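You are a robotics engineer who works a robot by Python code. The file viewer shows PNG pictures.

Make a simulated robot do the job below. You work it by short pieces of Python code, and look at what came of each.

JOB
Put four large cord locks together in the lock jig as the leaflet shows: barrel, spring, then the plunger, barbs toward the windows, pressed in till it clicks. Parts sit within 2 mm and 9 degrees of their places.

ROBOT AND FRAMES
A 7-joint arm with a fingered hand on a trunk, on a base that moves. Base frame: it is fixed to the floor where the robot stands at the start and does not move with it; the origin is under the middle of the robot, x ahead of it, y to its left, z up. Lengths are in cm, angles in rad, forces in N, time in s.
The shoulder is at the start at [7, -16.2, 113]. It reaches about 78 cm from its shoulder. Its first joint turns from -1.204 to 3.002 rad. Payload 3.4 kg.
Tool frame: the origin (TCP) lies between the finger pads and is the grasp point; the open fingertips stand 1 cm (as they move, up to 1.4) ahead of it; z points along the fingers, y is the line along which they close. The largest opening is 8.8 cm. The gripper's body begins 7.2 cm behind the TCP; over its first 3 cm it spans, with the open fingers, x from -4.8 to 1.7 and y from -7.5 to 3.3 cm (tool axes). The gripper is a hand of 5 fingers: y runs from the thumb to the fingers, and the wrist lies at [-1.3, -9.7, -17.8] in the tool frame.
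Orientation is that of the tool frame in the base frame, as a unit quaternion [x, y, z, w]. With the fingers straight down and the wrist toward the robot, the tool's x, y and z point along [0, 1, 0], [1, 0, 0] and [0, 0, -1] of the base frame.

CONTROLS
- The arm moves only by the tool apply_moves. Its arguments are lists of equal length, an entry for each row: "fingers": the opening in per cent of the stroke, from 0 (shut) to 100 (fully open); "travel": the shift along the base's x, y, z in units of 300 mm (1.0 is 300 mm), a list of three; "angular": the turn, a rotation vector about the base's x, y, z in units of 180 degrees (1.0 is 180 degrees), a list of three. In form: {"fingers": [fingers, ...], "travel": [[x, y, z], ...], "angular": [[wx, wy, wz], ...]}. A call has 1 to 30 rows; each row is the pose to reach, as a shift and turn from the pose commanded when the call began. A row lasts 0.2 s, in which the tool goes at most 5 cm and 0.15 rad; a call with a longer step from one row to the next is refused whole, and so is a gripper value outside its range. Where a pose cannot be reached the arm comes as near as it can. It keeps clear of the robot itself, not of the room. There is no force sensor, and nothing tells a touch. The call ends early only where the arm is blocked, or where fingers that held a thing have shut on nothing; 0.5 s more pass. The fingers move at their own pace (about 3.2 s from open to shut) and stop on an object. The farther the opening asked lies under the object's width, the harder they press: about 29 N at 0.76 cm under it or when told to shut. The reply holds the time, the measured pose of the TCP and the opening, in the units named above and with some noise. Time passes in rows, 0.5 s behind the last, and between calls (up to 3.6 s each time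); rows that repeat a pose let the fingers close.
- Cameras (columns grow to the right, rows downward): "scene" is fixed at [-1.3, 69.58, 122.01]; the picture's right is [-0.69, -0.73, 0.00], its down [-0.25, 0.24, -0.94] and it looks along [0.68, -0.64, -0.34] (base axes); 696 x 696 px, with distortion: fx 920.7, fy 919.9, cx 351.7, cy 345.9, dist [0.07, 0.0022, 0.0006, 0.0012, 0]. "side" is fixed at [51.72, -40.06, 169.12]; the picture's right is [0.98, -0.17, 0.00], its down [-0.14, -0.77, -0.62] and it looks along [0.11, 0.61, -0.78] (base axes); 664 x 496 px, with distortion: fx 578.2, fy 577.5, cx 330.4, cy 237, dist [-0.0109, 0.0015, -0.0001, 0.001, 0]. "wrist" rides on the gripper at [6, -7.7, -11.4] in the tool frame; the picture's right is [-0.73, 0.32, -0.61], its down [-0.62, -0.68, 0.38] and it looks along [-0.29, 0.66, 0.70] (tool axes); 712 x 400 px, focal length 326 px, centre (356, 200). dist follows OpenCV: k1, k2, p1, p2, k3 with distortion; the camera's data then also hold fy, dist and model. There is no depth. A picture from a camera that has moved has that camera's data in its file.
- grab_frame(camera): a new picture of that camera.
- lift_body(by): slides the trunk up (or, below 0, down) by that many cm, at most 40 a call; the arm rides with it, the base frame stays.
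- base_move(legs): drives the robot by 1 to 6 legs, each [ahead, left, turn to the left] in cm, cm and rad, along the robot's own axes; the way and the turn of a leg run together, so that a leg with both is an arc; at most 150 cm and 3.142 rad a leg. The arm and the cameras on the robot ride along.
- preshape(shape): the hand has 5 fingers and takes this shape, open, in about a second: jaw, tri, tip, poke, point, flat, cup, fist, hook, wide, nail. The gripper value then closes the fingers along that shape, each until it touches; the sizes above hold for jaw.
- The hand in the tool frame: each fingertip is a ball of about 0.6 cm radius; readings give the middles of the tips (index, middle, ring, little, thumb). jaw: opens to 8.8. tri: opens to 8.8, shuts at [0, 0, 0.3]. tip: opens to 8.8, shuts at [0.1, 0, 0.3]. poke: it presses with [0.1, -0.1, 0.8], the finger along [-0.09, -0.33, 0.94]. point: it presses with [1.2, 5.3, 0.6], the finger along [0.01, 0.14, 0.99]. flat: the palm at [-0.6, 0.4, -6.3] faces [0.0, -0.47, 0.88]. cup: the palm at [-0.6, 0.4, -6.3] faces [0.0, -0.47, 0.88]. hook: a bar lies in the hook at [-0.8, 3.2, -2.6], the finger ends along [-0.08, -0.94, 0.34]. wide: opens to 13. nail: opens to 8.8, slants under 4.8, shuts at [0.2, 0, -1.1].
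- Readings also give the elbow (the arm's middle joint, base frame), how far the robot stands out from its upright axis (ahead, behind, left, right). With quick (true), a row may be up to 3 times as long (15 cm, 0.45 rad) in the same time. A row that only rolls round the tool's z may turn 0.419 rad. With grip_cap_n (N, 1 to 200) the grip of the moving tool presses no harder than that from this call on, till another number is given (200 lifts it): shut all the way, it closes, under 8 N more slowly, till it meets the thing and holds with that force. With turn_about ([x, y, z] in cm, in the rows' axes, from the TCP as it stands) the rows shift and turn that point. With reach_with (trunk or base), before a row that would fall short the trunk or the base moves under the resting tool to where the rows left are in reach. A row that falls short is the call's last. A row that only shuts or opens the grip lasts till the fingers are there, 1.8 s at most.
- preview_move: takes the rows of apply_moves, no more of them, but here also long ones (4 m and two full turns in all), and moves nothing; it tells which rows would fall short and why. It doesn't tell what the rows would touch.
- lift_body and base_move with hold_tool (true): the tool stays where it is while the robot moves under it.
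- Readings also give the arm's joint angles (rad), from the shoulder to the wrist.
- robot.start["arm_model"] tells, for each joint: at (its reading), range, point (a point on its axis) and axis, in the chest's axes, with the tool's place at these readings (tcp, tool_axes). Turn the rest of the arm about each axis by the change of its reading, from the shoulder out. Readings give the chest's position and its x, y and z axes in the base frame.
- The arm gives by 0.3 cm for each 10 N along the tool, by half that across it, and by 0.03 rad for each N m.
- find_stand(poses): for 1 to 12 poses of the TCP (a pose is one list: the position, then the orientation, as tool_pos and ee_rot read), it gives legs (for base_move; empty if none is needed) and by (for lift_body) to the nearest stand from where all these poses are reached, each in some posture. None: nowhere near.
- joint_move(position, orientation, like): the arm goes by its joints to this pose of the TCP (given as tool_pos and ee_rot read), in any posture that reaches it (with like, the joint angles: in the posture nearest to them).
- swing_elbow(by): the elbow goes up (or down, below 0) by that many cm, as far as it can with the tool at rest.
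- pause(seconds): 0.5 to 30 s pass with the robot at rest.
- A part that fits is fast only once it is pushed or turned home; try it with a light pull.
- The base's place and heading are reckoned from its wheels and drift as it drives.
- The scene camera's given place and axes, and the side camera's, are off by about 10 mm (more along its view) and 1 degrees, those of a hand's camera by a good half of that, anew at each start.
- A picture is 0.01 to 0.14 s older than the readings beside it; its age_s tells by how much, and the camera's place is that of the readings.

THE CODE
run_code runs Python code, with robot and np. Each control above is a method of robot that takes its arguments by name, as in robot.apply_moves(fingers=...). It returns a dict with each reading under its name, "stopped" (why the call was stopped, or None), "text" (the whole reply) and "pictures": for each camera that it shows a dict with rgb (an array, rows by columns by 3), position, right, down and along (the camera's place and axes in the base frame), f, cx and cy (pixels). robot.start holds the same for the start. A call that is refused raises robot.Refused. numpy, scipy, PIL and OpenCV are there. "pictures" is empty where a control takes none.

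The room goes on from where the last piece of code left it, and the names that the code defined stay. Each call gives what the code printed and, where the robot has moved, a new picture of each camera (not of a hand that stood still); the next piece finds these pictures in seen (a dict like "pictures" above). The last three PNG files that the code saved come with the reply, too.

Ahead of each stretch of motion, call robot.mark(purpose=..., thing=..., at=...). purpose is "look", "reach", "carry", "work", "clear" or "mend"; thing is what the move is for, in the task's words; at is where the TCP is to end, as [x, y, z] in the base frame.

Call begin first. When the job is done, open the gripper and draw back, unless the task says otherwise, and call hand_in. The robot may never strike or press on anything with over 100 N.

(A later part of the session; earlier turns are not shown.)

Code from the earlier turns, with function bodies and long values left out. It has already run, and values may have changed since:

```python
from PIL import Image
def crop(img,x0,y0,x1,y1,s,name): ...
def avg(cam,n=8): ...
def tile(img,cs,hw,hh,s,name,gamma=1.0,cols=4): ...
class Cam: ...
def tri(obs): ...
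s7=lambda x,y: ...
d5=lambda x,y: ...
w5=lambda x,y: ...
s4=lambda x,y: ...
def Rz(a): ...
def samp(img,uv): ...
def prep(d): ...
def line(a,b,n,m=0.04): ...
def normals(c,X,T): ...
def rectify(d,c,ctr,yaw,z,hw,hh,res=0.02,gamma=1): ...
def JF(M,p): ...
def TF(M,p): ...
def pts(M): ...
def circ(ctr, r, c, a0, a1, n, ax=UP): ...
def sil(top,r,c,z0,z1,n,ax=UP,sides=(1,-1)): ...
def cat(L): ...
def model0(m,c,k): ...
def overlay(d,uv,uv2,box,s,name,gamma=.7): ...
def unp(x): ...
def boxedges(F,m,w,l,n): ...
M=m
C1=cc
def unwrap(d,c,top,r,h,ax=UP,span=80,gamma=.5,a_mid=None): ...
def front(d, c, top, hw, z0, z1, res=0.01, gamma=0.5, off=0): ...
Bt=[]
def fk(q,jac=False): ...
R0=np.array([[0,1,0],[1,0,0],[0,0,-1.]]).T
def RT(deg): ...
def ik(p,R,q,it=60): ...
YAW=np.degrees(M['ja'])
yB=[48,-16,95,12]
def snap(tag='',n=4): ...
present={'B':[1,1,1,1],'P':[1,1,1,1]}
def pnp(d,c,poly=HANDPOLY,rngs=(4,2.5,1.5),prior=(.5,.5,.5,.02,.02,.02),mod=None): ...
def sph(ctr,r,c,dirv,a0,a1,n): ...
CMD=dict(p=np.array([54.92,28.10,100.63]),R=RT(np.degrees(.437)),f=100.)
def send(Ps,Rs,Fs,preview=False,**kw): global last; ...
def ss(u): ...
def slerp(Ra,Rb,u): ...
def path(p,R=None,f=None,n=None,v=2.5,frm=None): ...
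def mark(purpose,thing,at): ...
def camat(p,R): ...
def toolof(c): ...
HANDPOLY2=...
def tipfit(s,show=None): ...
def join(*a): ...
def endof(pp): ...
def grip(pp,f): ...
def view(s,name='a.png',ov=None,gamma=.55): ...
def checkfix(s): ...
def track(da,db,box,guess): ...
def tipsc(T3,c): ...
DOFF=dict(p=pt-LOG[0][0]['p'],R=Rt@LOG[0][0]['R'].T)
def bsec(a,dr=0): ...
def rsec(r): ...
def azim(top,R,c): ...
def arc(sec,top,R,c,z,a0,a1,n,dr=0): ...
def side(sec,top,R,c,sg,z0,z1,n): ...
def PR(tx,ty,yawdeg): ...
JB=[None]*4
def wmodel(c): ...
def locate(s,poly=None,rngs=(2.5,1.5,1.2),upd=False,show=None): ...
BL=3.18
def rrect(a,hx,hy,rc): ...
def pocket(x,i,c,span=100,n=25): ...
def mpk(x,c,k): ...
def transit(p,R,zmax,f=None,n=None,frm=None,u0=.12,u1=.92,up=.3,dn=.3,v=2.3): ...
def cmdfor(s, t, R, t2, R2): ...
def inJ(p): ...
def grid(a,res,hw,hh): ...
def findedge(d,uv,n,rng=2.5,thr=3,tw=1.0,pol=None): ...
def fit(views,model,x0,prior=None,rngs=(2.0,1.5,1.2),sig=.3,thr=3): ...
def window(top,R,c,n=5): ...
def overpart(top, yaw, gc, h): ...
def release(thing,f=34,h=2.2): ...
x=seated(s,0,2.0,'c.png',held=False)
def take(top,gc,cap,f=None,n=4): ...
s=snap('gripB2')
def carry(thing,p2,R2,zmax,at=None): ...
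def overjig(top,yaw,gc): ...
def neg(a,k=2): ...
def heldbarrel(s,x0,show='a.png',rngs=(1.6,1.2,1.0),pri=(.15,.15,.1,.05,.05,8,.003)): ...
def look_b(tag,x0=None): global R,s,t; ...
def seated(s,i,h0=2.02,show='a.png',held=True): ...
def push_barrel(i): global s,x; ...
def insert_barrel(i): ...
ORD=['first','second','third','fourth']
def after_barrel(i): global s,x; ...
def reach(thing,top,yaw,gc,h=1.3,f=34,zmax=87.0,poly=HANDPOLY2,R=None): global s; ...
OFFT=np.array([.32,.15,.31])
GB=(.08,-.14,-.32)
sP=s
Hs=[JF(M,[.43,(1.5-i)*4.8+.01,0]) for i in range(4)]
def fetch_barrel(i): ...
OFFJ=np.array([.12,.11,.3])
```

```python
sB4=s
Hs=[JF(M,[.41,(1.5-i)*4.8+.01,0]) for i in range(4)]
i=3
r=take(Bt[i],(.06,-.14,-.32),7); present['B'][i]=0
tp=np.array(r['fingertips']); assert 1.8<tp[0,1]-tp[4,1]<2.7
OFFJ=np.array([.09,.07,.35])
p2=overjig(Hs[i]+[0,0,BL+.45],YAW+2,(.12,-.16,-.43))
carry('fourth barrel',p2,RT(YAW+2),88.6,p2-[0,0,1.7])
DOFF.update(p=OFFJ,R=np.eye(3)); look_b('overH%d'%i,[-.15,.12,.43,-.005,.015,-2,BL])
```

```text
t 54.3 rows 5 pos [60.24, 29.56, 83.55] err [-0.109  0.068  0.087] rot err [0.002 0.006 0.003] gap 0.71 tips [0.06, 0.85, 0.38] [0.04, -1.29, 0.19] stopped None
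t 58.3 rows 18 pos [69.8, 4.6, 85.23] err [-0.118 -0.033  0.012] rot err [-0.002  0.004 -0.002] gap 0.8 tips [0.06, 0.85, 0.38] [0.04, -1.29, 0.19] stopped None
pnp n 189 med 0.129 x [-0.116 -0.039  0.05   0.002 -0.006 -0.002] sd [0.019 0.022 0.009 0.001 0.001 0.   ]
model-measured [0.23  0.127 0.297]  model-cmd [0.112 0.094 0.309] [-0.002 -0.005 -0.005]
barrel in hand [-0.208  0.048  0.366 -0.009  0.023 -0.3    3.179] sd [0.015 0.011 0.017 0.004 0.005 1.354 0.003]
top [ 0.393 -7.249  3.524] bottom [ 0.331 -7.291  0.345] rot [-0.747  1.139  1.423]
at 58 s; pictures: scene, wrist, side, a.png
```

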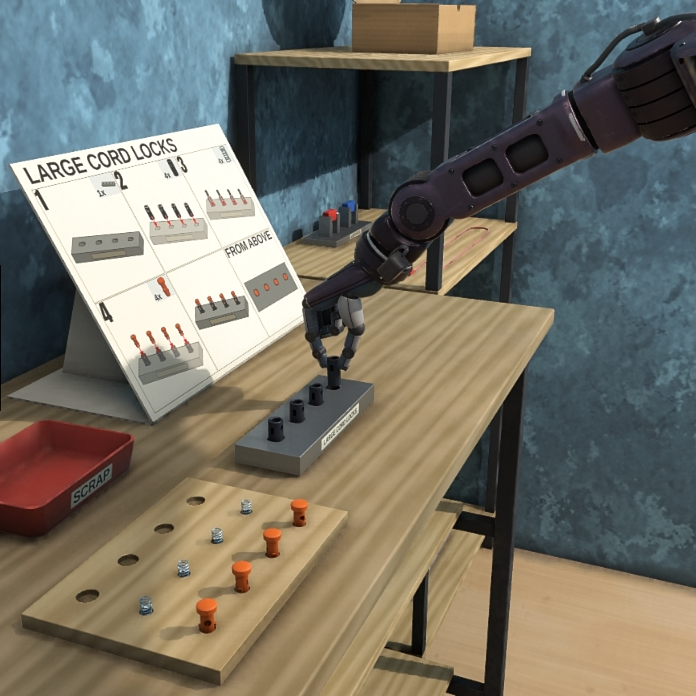

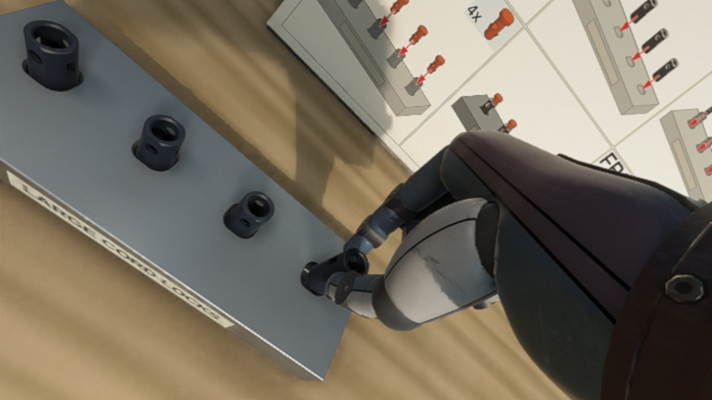

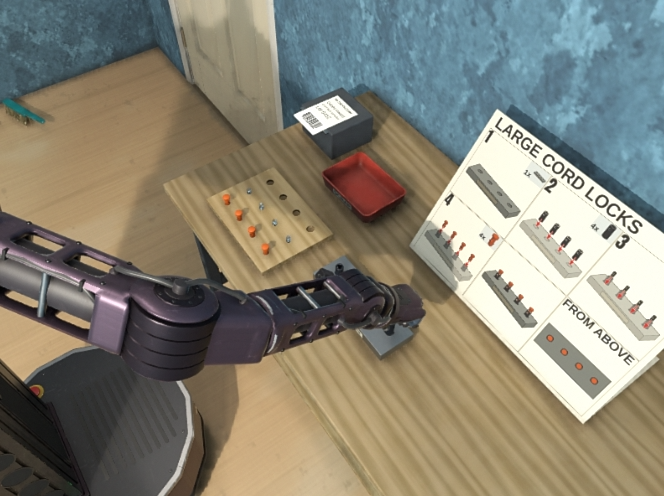

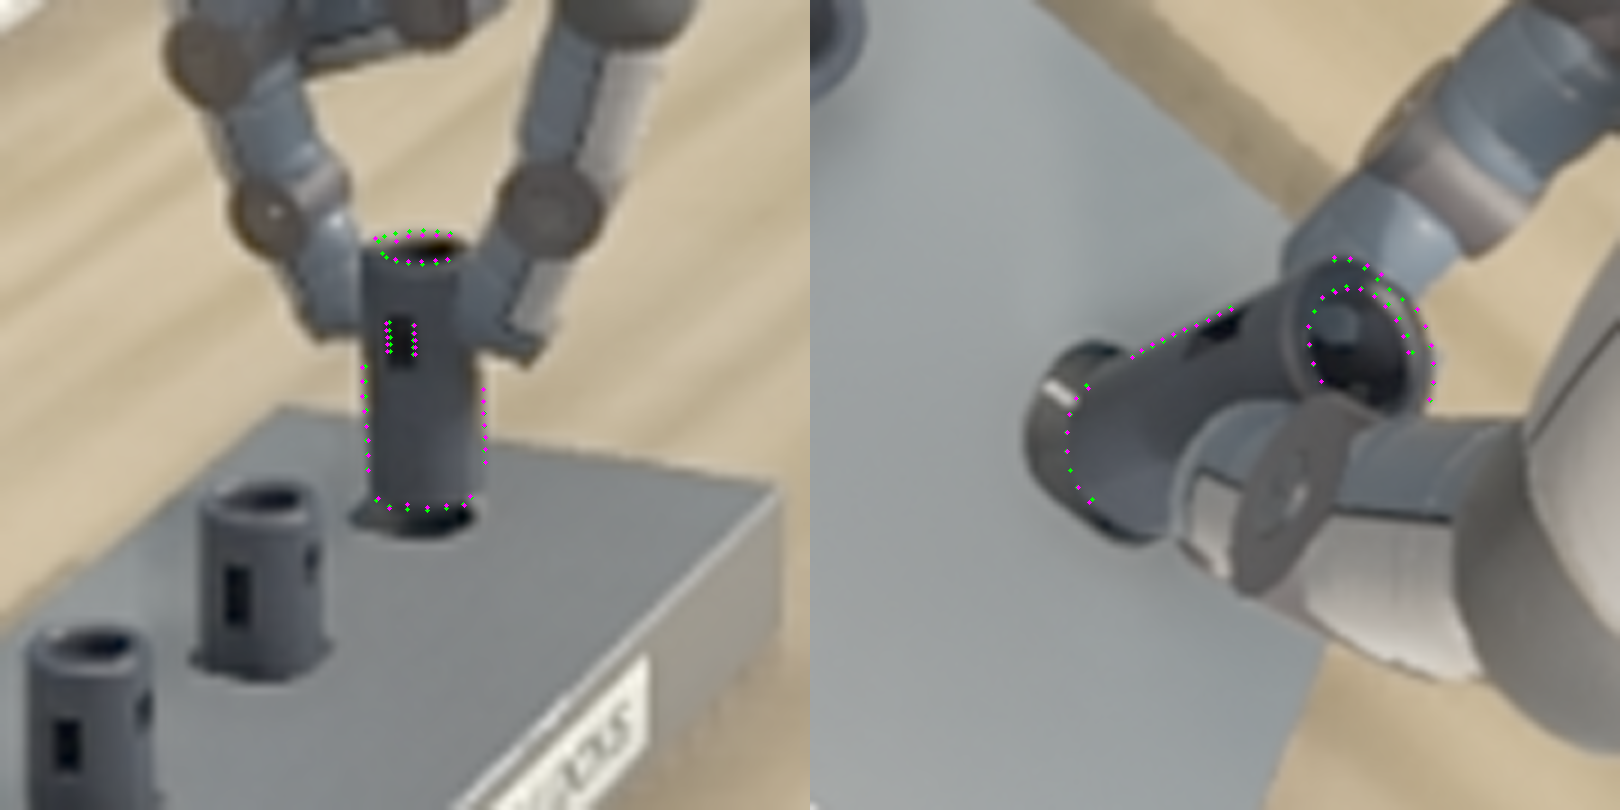

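```python
sH4=s
push_barrel(3)
assert abs(x[2]-2.03)<.15
after_barrel(3)
tile(sP['W']['f32'],[(184,48),(147,113),(92,207),(181,374),(265,104),(245,168),(219,253),(20,355)],32,32,6,'a.png',.7)
tile(sH4['W']['f32'],[(52,55),(160,142),(500,30),(410,45)],42,42,7,'b.png',.6,2)
```

```text
t 59.9 rows 6 pos [69.8, 4.85, 83.66] err [-0.138  0.108  0.026] rot err [-0.002  0.004 -0.005] gap 0.8 tips [0.06, 0.85, 0.38] [0.04, -1.29, 0.19] stopped None
pnp n 171 med 0.10200000000000001 x [ 0.151 -0.062 -0.102  0.002  0.006 -0.002] sd [0.033 0.018 0.008 0.001 0.002 0.   ]
model-measured [ 0.21  -0.015  0.398]  model-cmd [0.072 0.093 0.424] [ 0.001  0.002 -0.005]
seated [ 0.306 -7.051  2.185 -0.087 -0.068 -2.616] [0.022 0.02  0.029 0.012 0.012 1.515]
Traceback (most recent call last):
  File "code40", line 4, in <module>
    assert abs(x[2]-2.03)<.15
           ^^^^^^^^^^^^^^^^^^
AssertionError
at 60 s; pictures: scene, wrist, side, b.png
```

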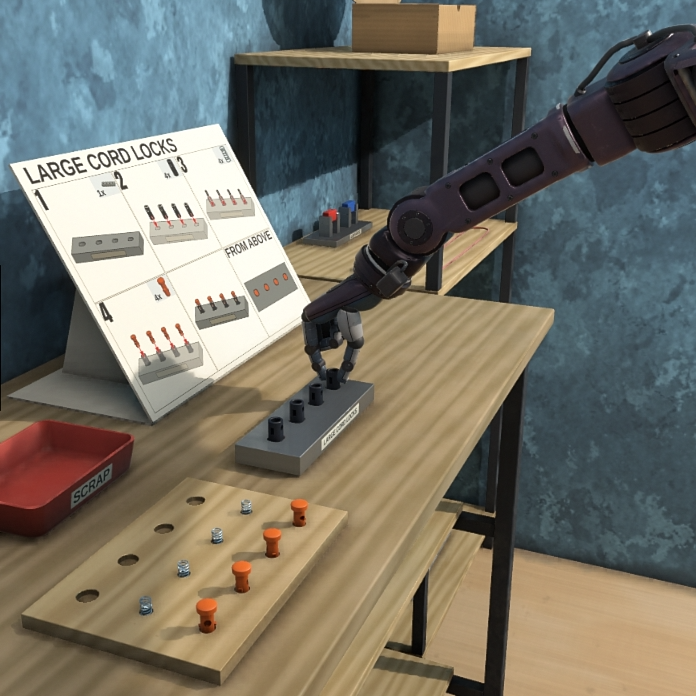

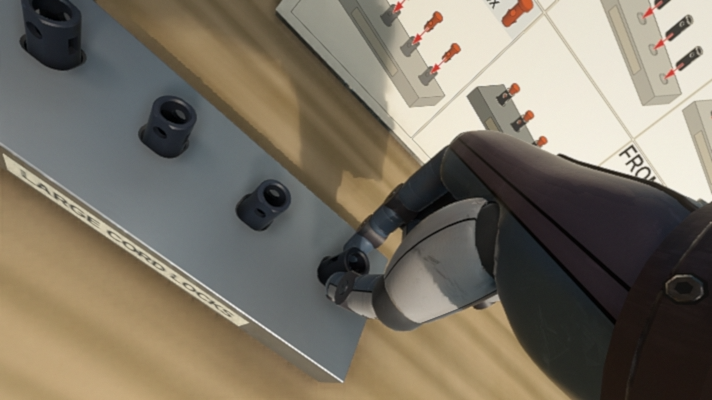

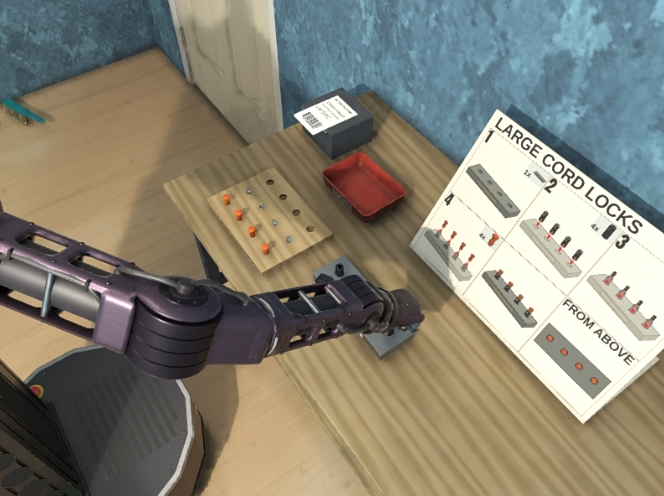

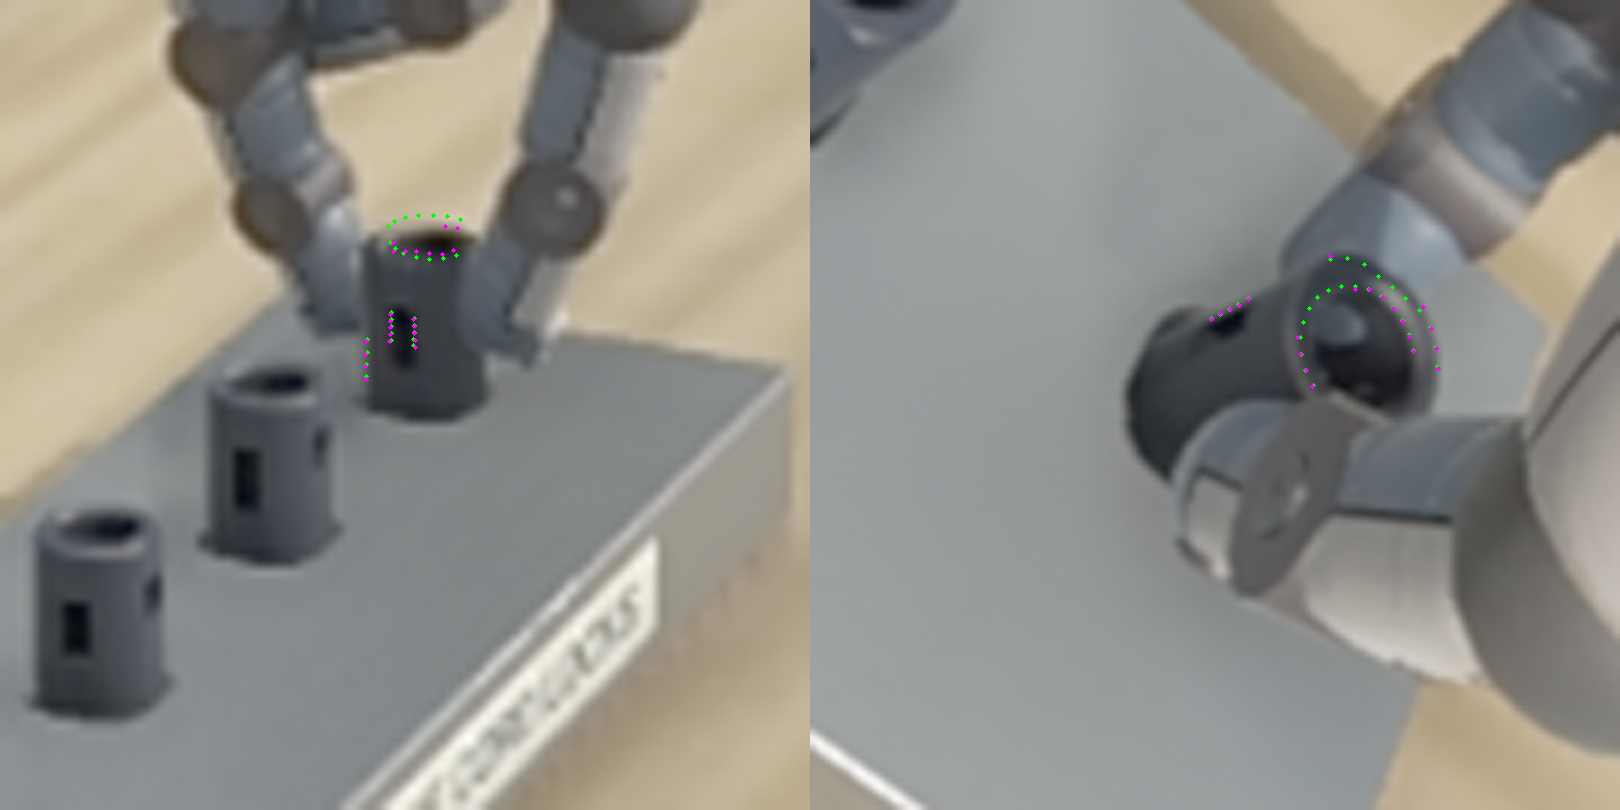

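```python
after_barrel(3)
tile(sP['W']['f32'],[(184,48),(147,113),(92,207),(181,374),(265,104),(245,168),(219,253),(20,355)],32,32,6,'a.png',.7)
tile(sH4['W']['f32'],[(52,55),(160,142),(500,30),(410,45)],42,42,7,'b.png',.6,2)
```

```text
t 62.2 rows 4 pos [69.83, 4.71, 85.92] err [-0.108 -0.032  0.086] rot err [-0.002  0.004 -0.005] gap 3.09 tips [-0.09, 2.11, 0.3] [-0.08, -2.25, 0.29] stopped None
pnp n 197 med 0.11699999999999999 x [ 0.054  0.045  0.133 -0.002  0.003 -0.002] sd [0.032 0.027 0.01  0.001 0.002 0.001]
model-measured [0.27  0.116 0.232]  model-cmd [0.161 0.084 0.319] [ 0.004  0.004 -0.004]
seated [ 0.395 -7.151  2.039 -0.029 -0.001  3.352] [0.012 0.011 0.016 0.014 0.01  1.288]
at 62 s; pictures: scene, wrist, side, c.png, a.png, b.png
```

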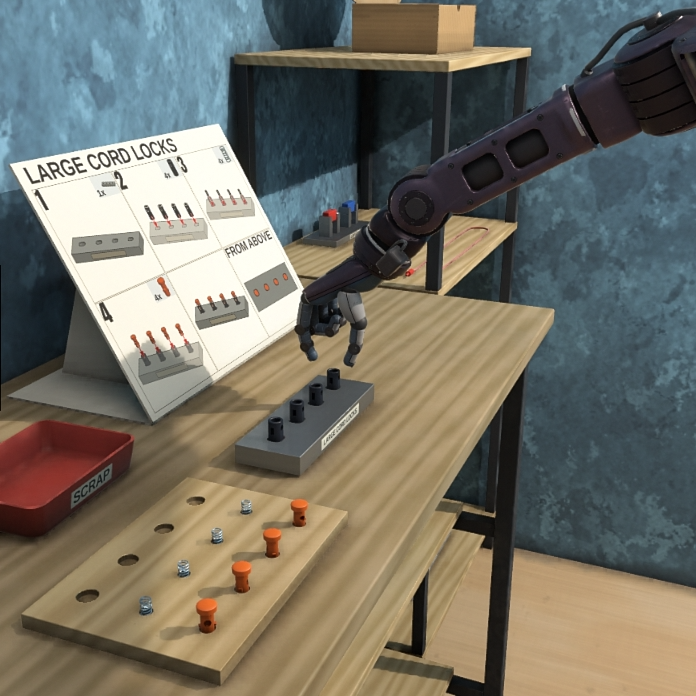

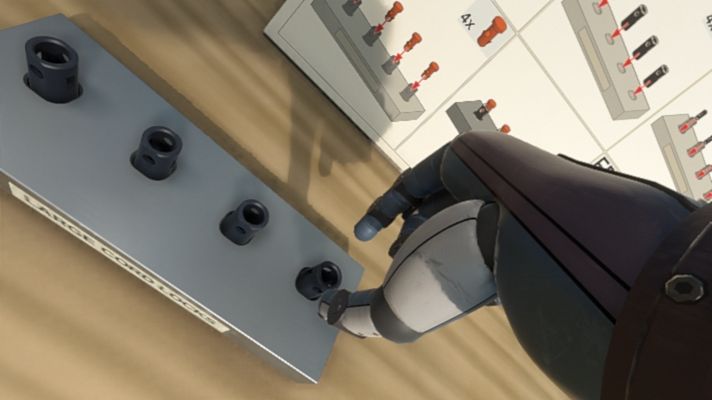

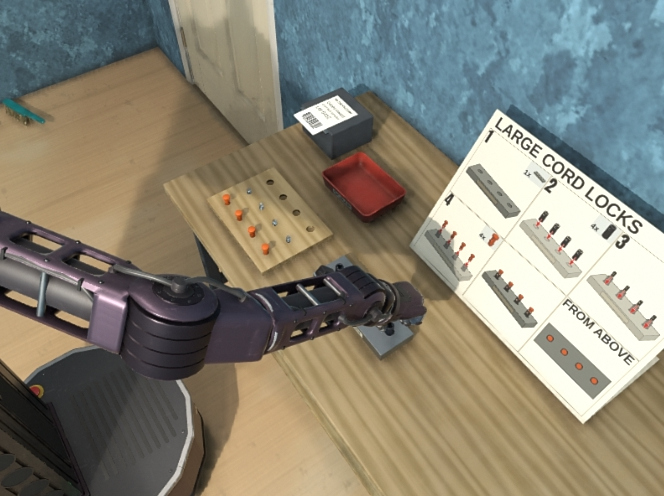

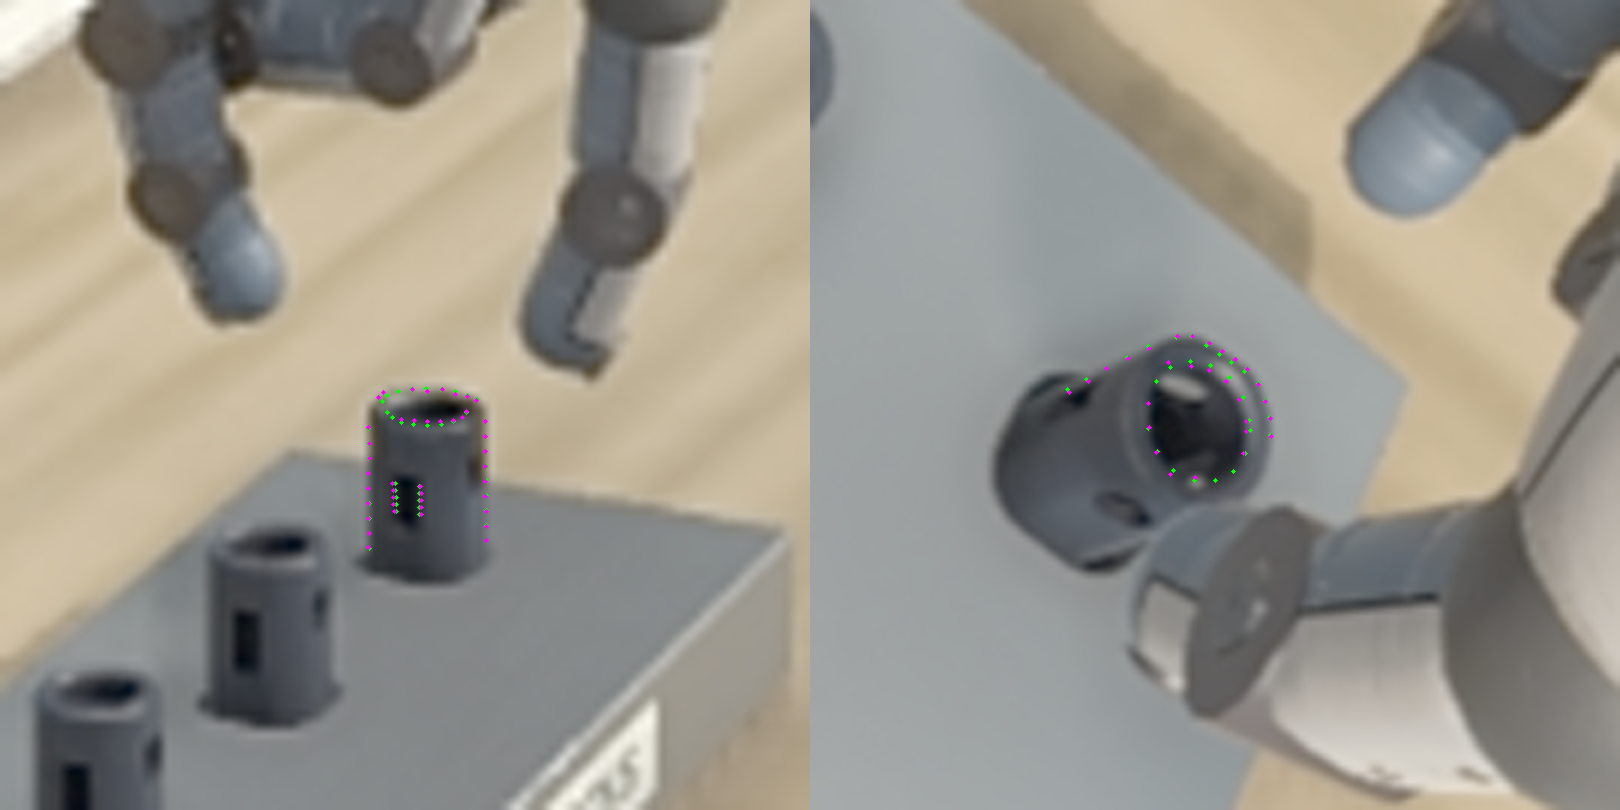

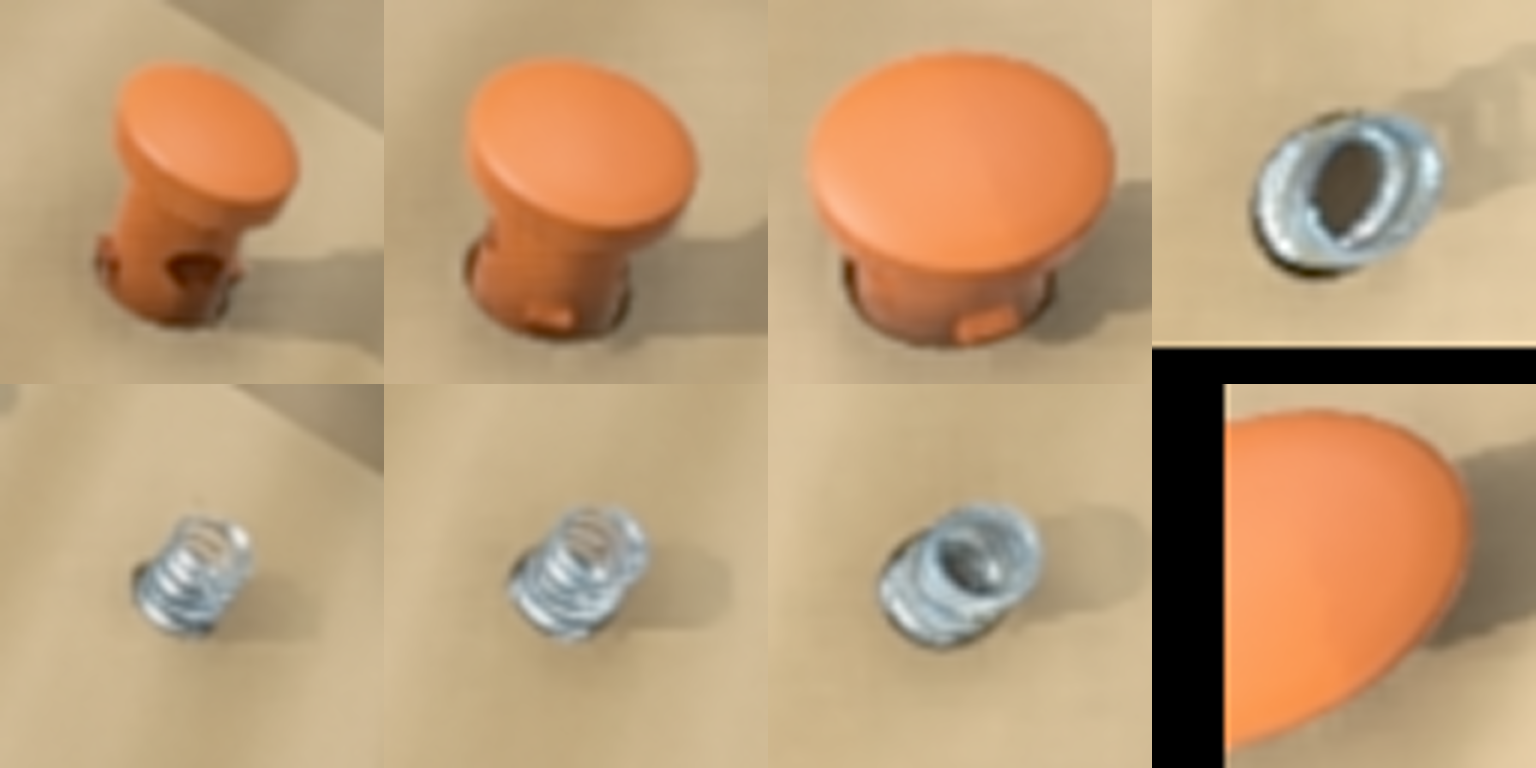

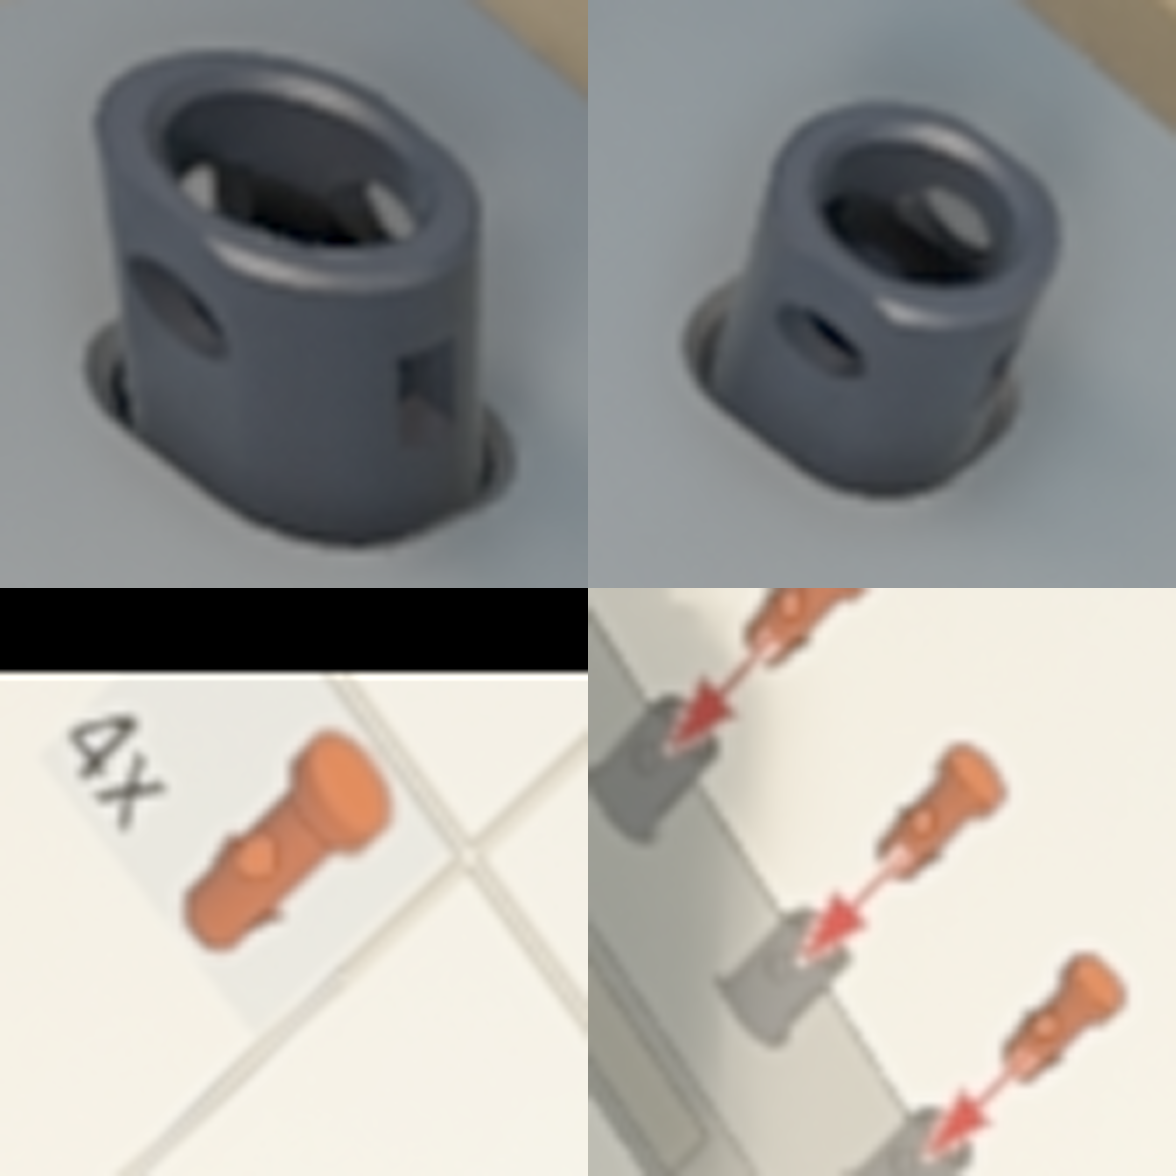

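```python
SR,SL=.425,1.55
St=[TF(M,[0.01,7.5-5*i+.01,1.05]) for i in range(4)]
YS=45; GS=(.04,-.12,.06)
print(send(*path(overjig(JB[3]+[0,0,SL],YS,GS),RT(YS)),preview=True)['text'])
OFFT=np.array([.33,.12,.32])
reach('first spring',St[0],YS,GS,h=1.6,f=28,zmax=86.5)
def cylov(c,t,R,r,L):
    return c.proj(cat([arc(rsec(r),t,R,c,0,0,340,18),arc(rsec(r),t,R,c,L,-90,90,9),side(rsec(r),t,R,c,1,0,L,8),side(rsec(r),t,R,c,-1,0,L,8)])[0])
view(s,'a.png',[(cylov(c,St[0],np.eye(3),SR,1.05),None) for c in (C1['S'],s['c'])]); tipfit(s)
```

```text
every row is in reach
fingertips at the last pose, as now bent (base frame): [[71.2, 6.3, 85.4], [69.9, 4.0, 89.7], [70.8, 2.9, 90.4], [71.3, 2.2, 90.9], [68.1, 3.2, 85.4]]
t 66.4 rows 20 pos [49.32, 41.12, 83.8] err [-0.06  -0.009  0.109] rot err [ 0.001  0.002 -0.   ] gap 2.5 tips [0.0, 1.77, 0.24] [0.01, -1.92, 0.19] stopped None
[1.309, 0.435, -1.883, 1.616, 0.616, -0.873, 1.299]
pnp n 114 med 0.063 x [-0.008 -0.043 -0.032 -0.     0.003 -0.004] sd [0.024 0.022 0.011 0.001 0.001 0.001]
model-measured [0.325 0.18  0.214]  model-cmd [0.266 0.171 0.323] [ 0.003  0.003 -0.002]
top in tool [-0.049 -0.11   1.603]
tips [-0.051  0.041  0.091 -0.095  0.057  0.035  0.557  0.664] sd [0.012 0.017 0.02  0.021 0.028 0.016 0.01  0.029]
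at 66 s; pictures: scene, wrist, side, b.png, a.png
```

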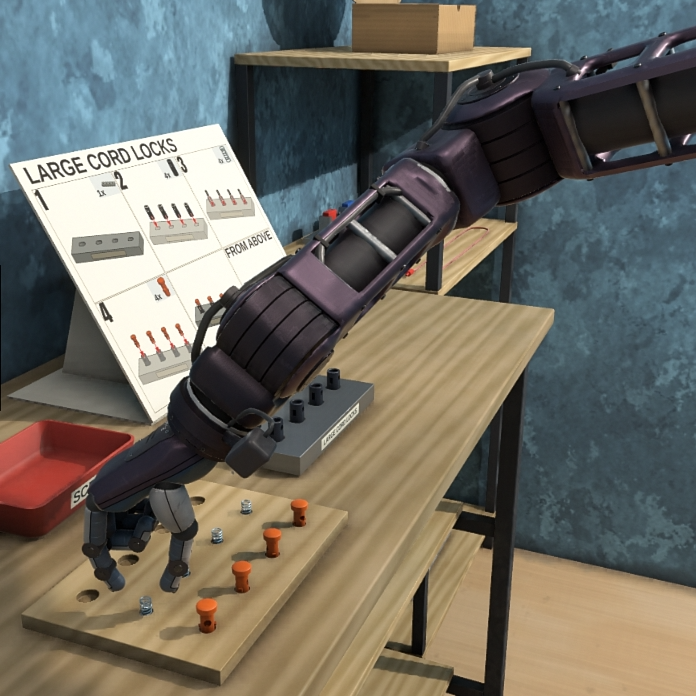

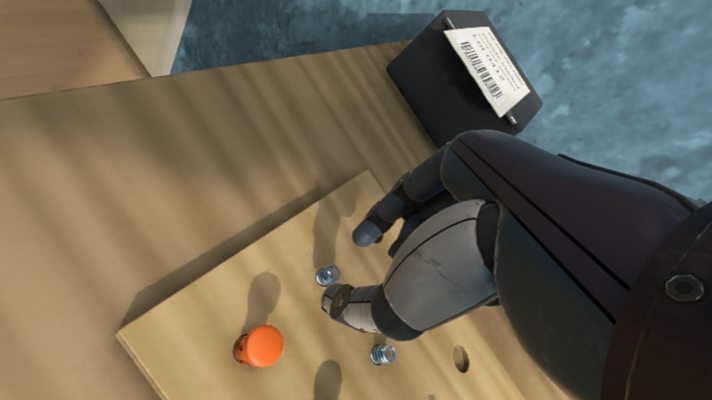

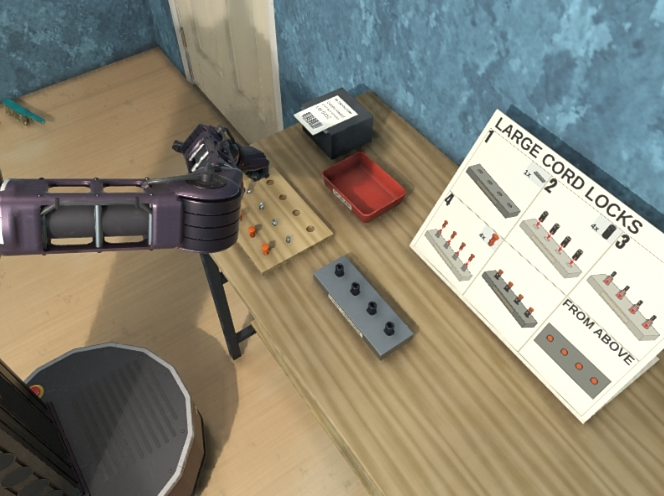

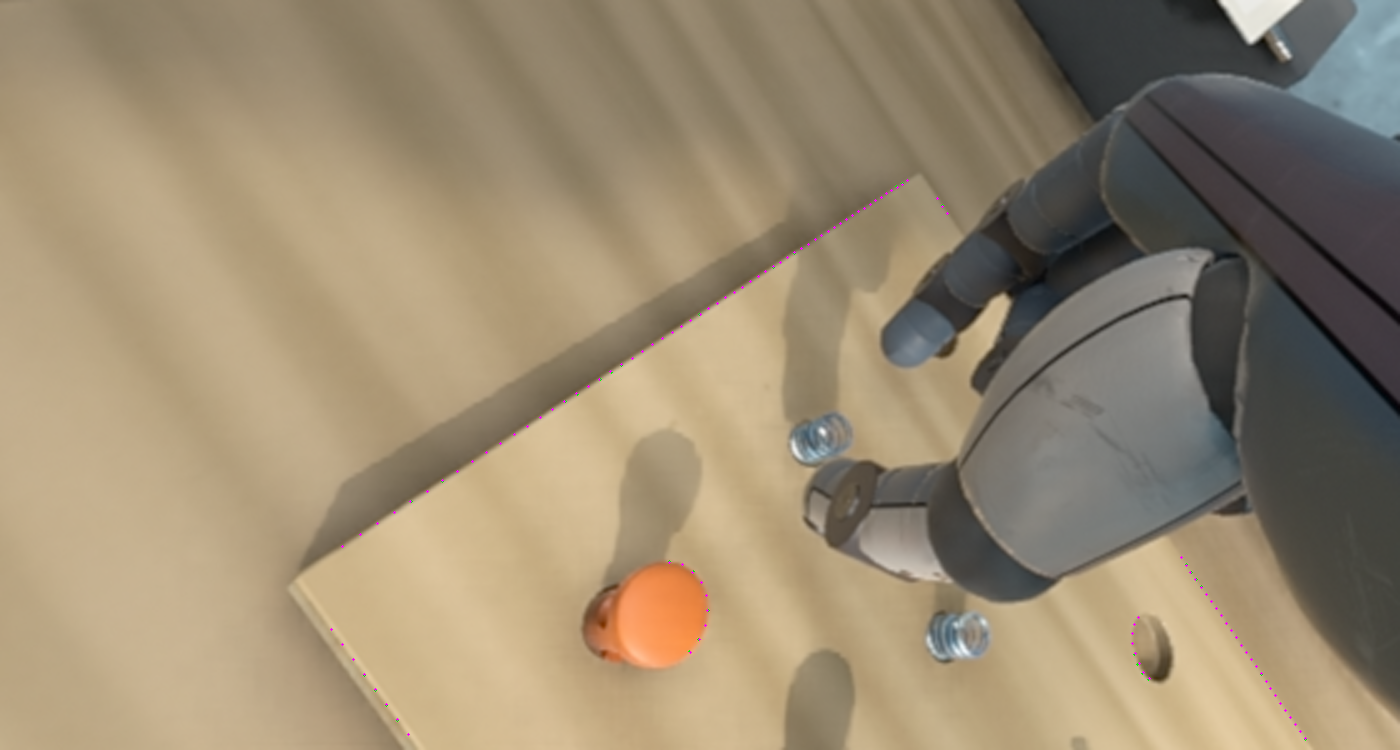

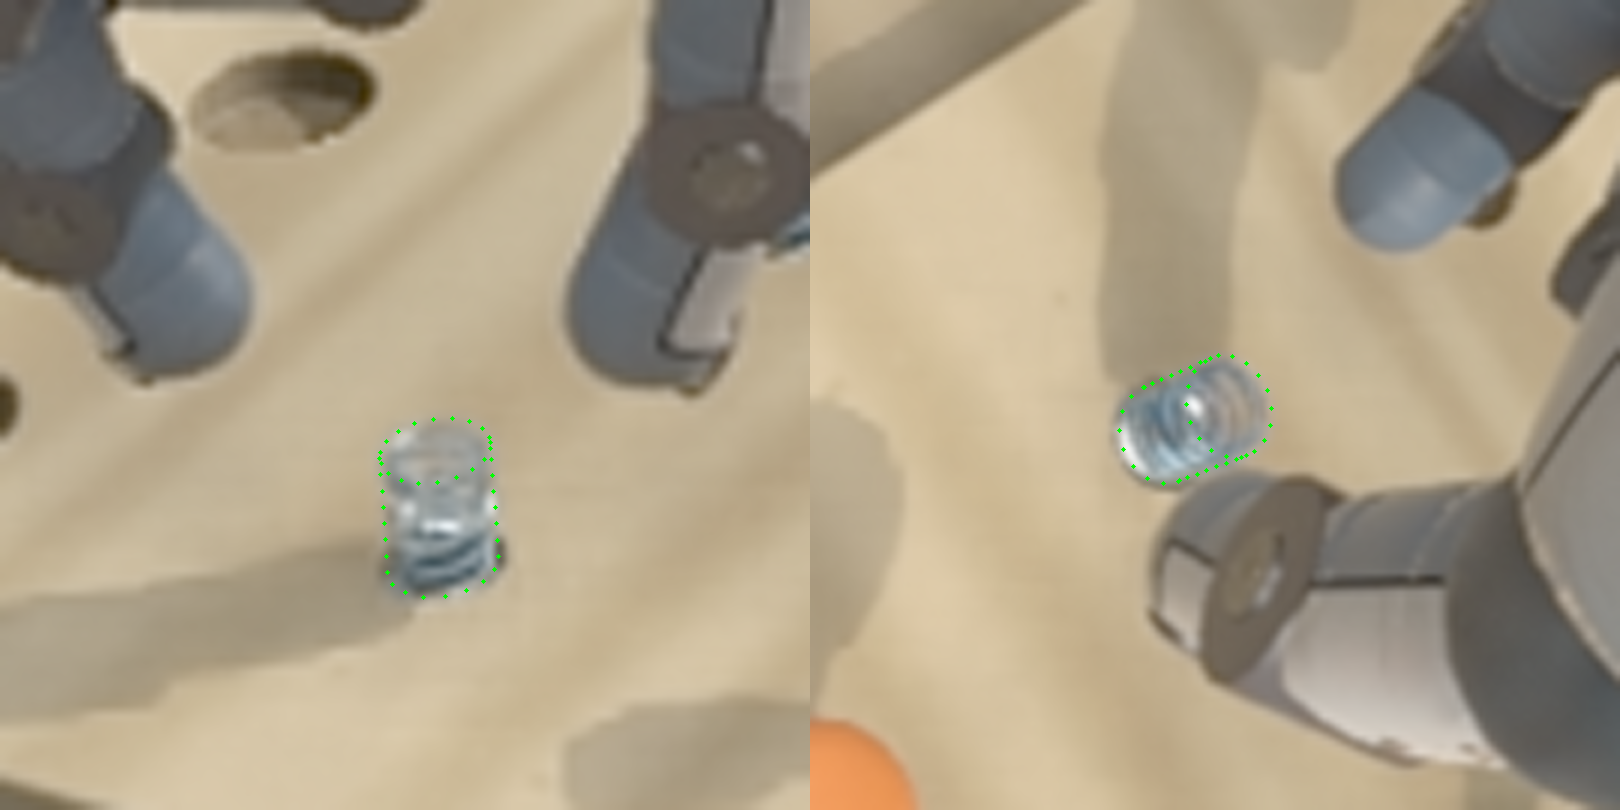

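```python
GS=(.02,-.1,.02)
take(St[0],GS,4)
s=snap('gripS1'); locate(s,upd=True); view(s,'a.png',[(cylov(c,St[0],np.eye(3),SR,1.05),None) for c in (C1['S'],s['c'])]); print('top in tool',s['Rt'].T@(St[0]-s['pt']))
```

```text
t 69.3 rows 5 pos [49.28, 40.99, 82.22] err [-0.136 -0.087  0.112] rot err [ 0.003  0.001 -0.   ] gap 0.21 tips [0.09, 0.67, 0.32] [-0.02, -0.94, 0.28] stopped None
pnp n 115 med 0.081 x [ 0.024  0.001 -0.048 -0.001 -0.    -0.   ] sd [0.019 0.018 0.01  0.001 0.001 0.001]
model-measured [0.391 0.249 0.264]  model-cmd [0.255 0.162 0.375] [ 0.004  0.003 -0.001]
top in tool [ 0.019 -0.086  0.072]
at 69 s; pictures: scene, wrist, side, a.png
```

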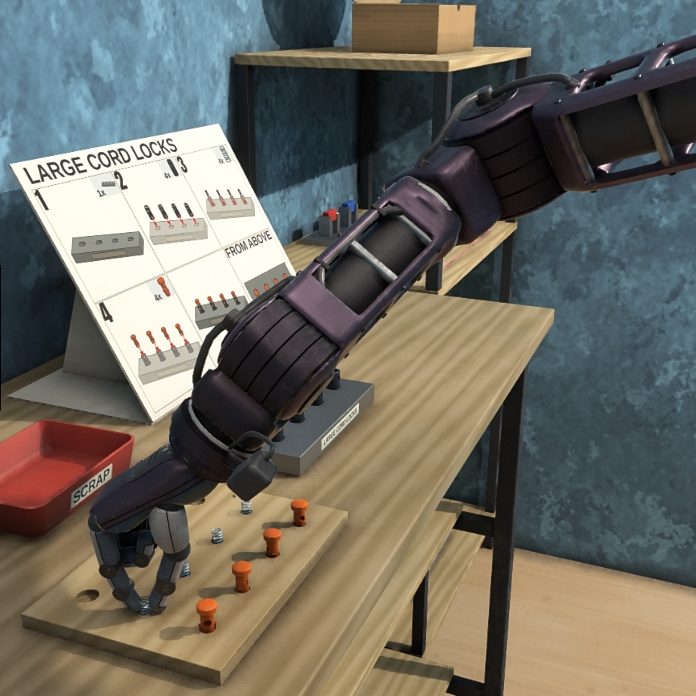

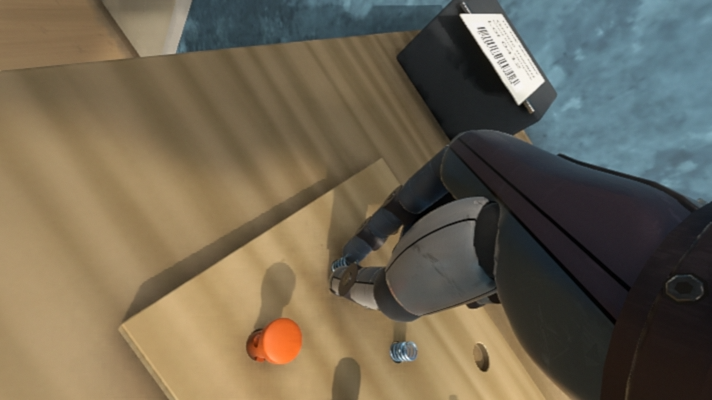

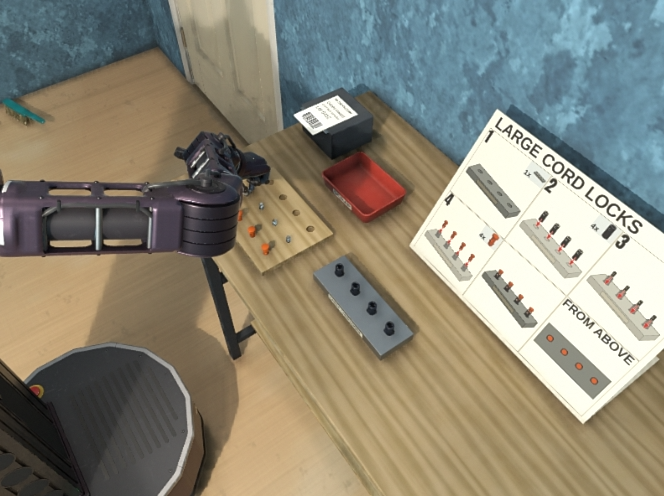

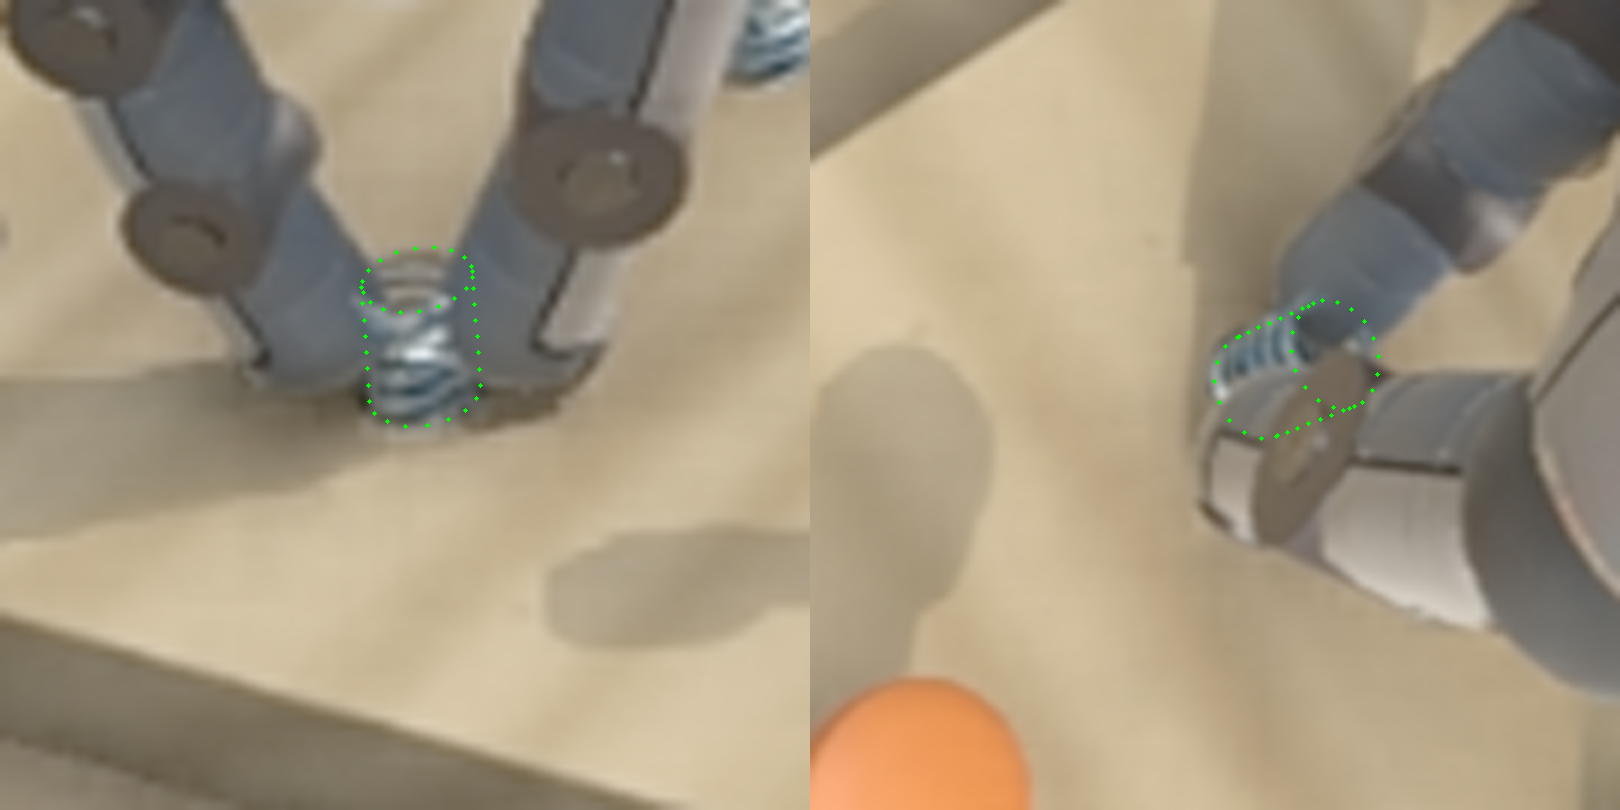

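```python
p=CMD['p']; mark('carry','first spring',overjig(JB[0]+[0,0,.9],YS,GS))
send([p+[0,0,.2],p+[0,0,.6],p+[0,0,1.3],p+[0,0,2.1]],[CMD['R']]*4,[0]*4)
s=snap('liftS1'); locate(s,upd=True)
def hpose(s,x): H=s['Rt']@R0.T; return s['pt']+H@np.array(x[:3]),H@PR(x[3],x[4],x[5] if len(x)>5 else 0)
def zoom(s,name='a.png',ov=None,gamma=.6,dz=1.0):
    u=C1['S'].proj(s['pt']-[0,0,dz]).astype(int); ov=ov or [(None,None)]*2
    a=overlay(s['S'],*ov[0],(u[0]-25,u[1]-25,u[0]+25,u[1]+25),16,None,gamma)
    b=overlay(s['W'],*ov[1],(295,230,375,310),10,None,gamma); Image.fromarray(np.hstack([a,b])).save(name)
t,R=hpose(s,[-.086,.02,-.07,0,0]); zoom(s,'a.png',[(cylov(c,t,R,SR,SL),None) for c in (C1['S'],s['c'])]); zoom(s,'b.png')
```

```text
t 70.5 rows 4 pos [49.37, 41.11, 84.27] err [-0.046  0.033  0.062] rot err [ 0.001  0.002 -0.   ] gap 0.01 tips [0.09, 0.67, 0.32] [-0.08, -1.06, 0.31] stopped None
pnp n 114 med 0.081 x [-0.064  0.025  0.034  0.    -0.002  0.   ] sd [0.025 0.023 0.01  0.001 0.001 0.001]
model-measured [0.295 0.121 0.257]  model-cmd [0.249 0.154 0.319] [ 0.003  0.001 -0.002]
at 71 s; pictures: scene, wrist, side, a.png, b.png
```

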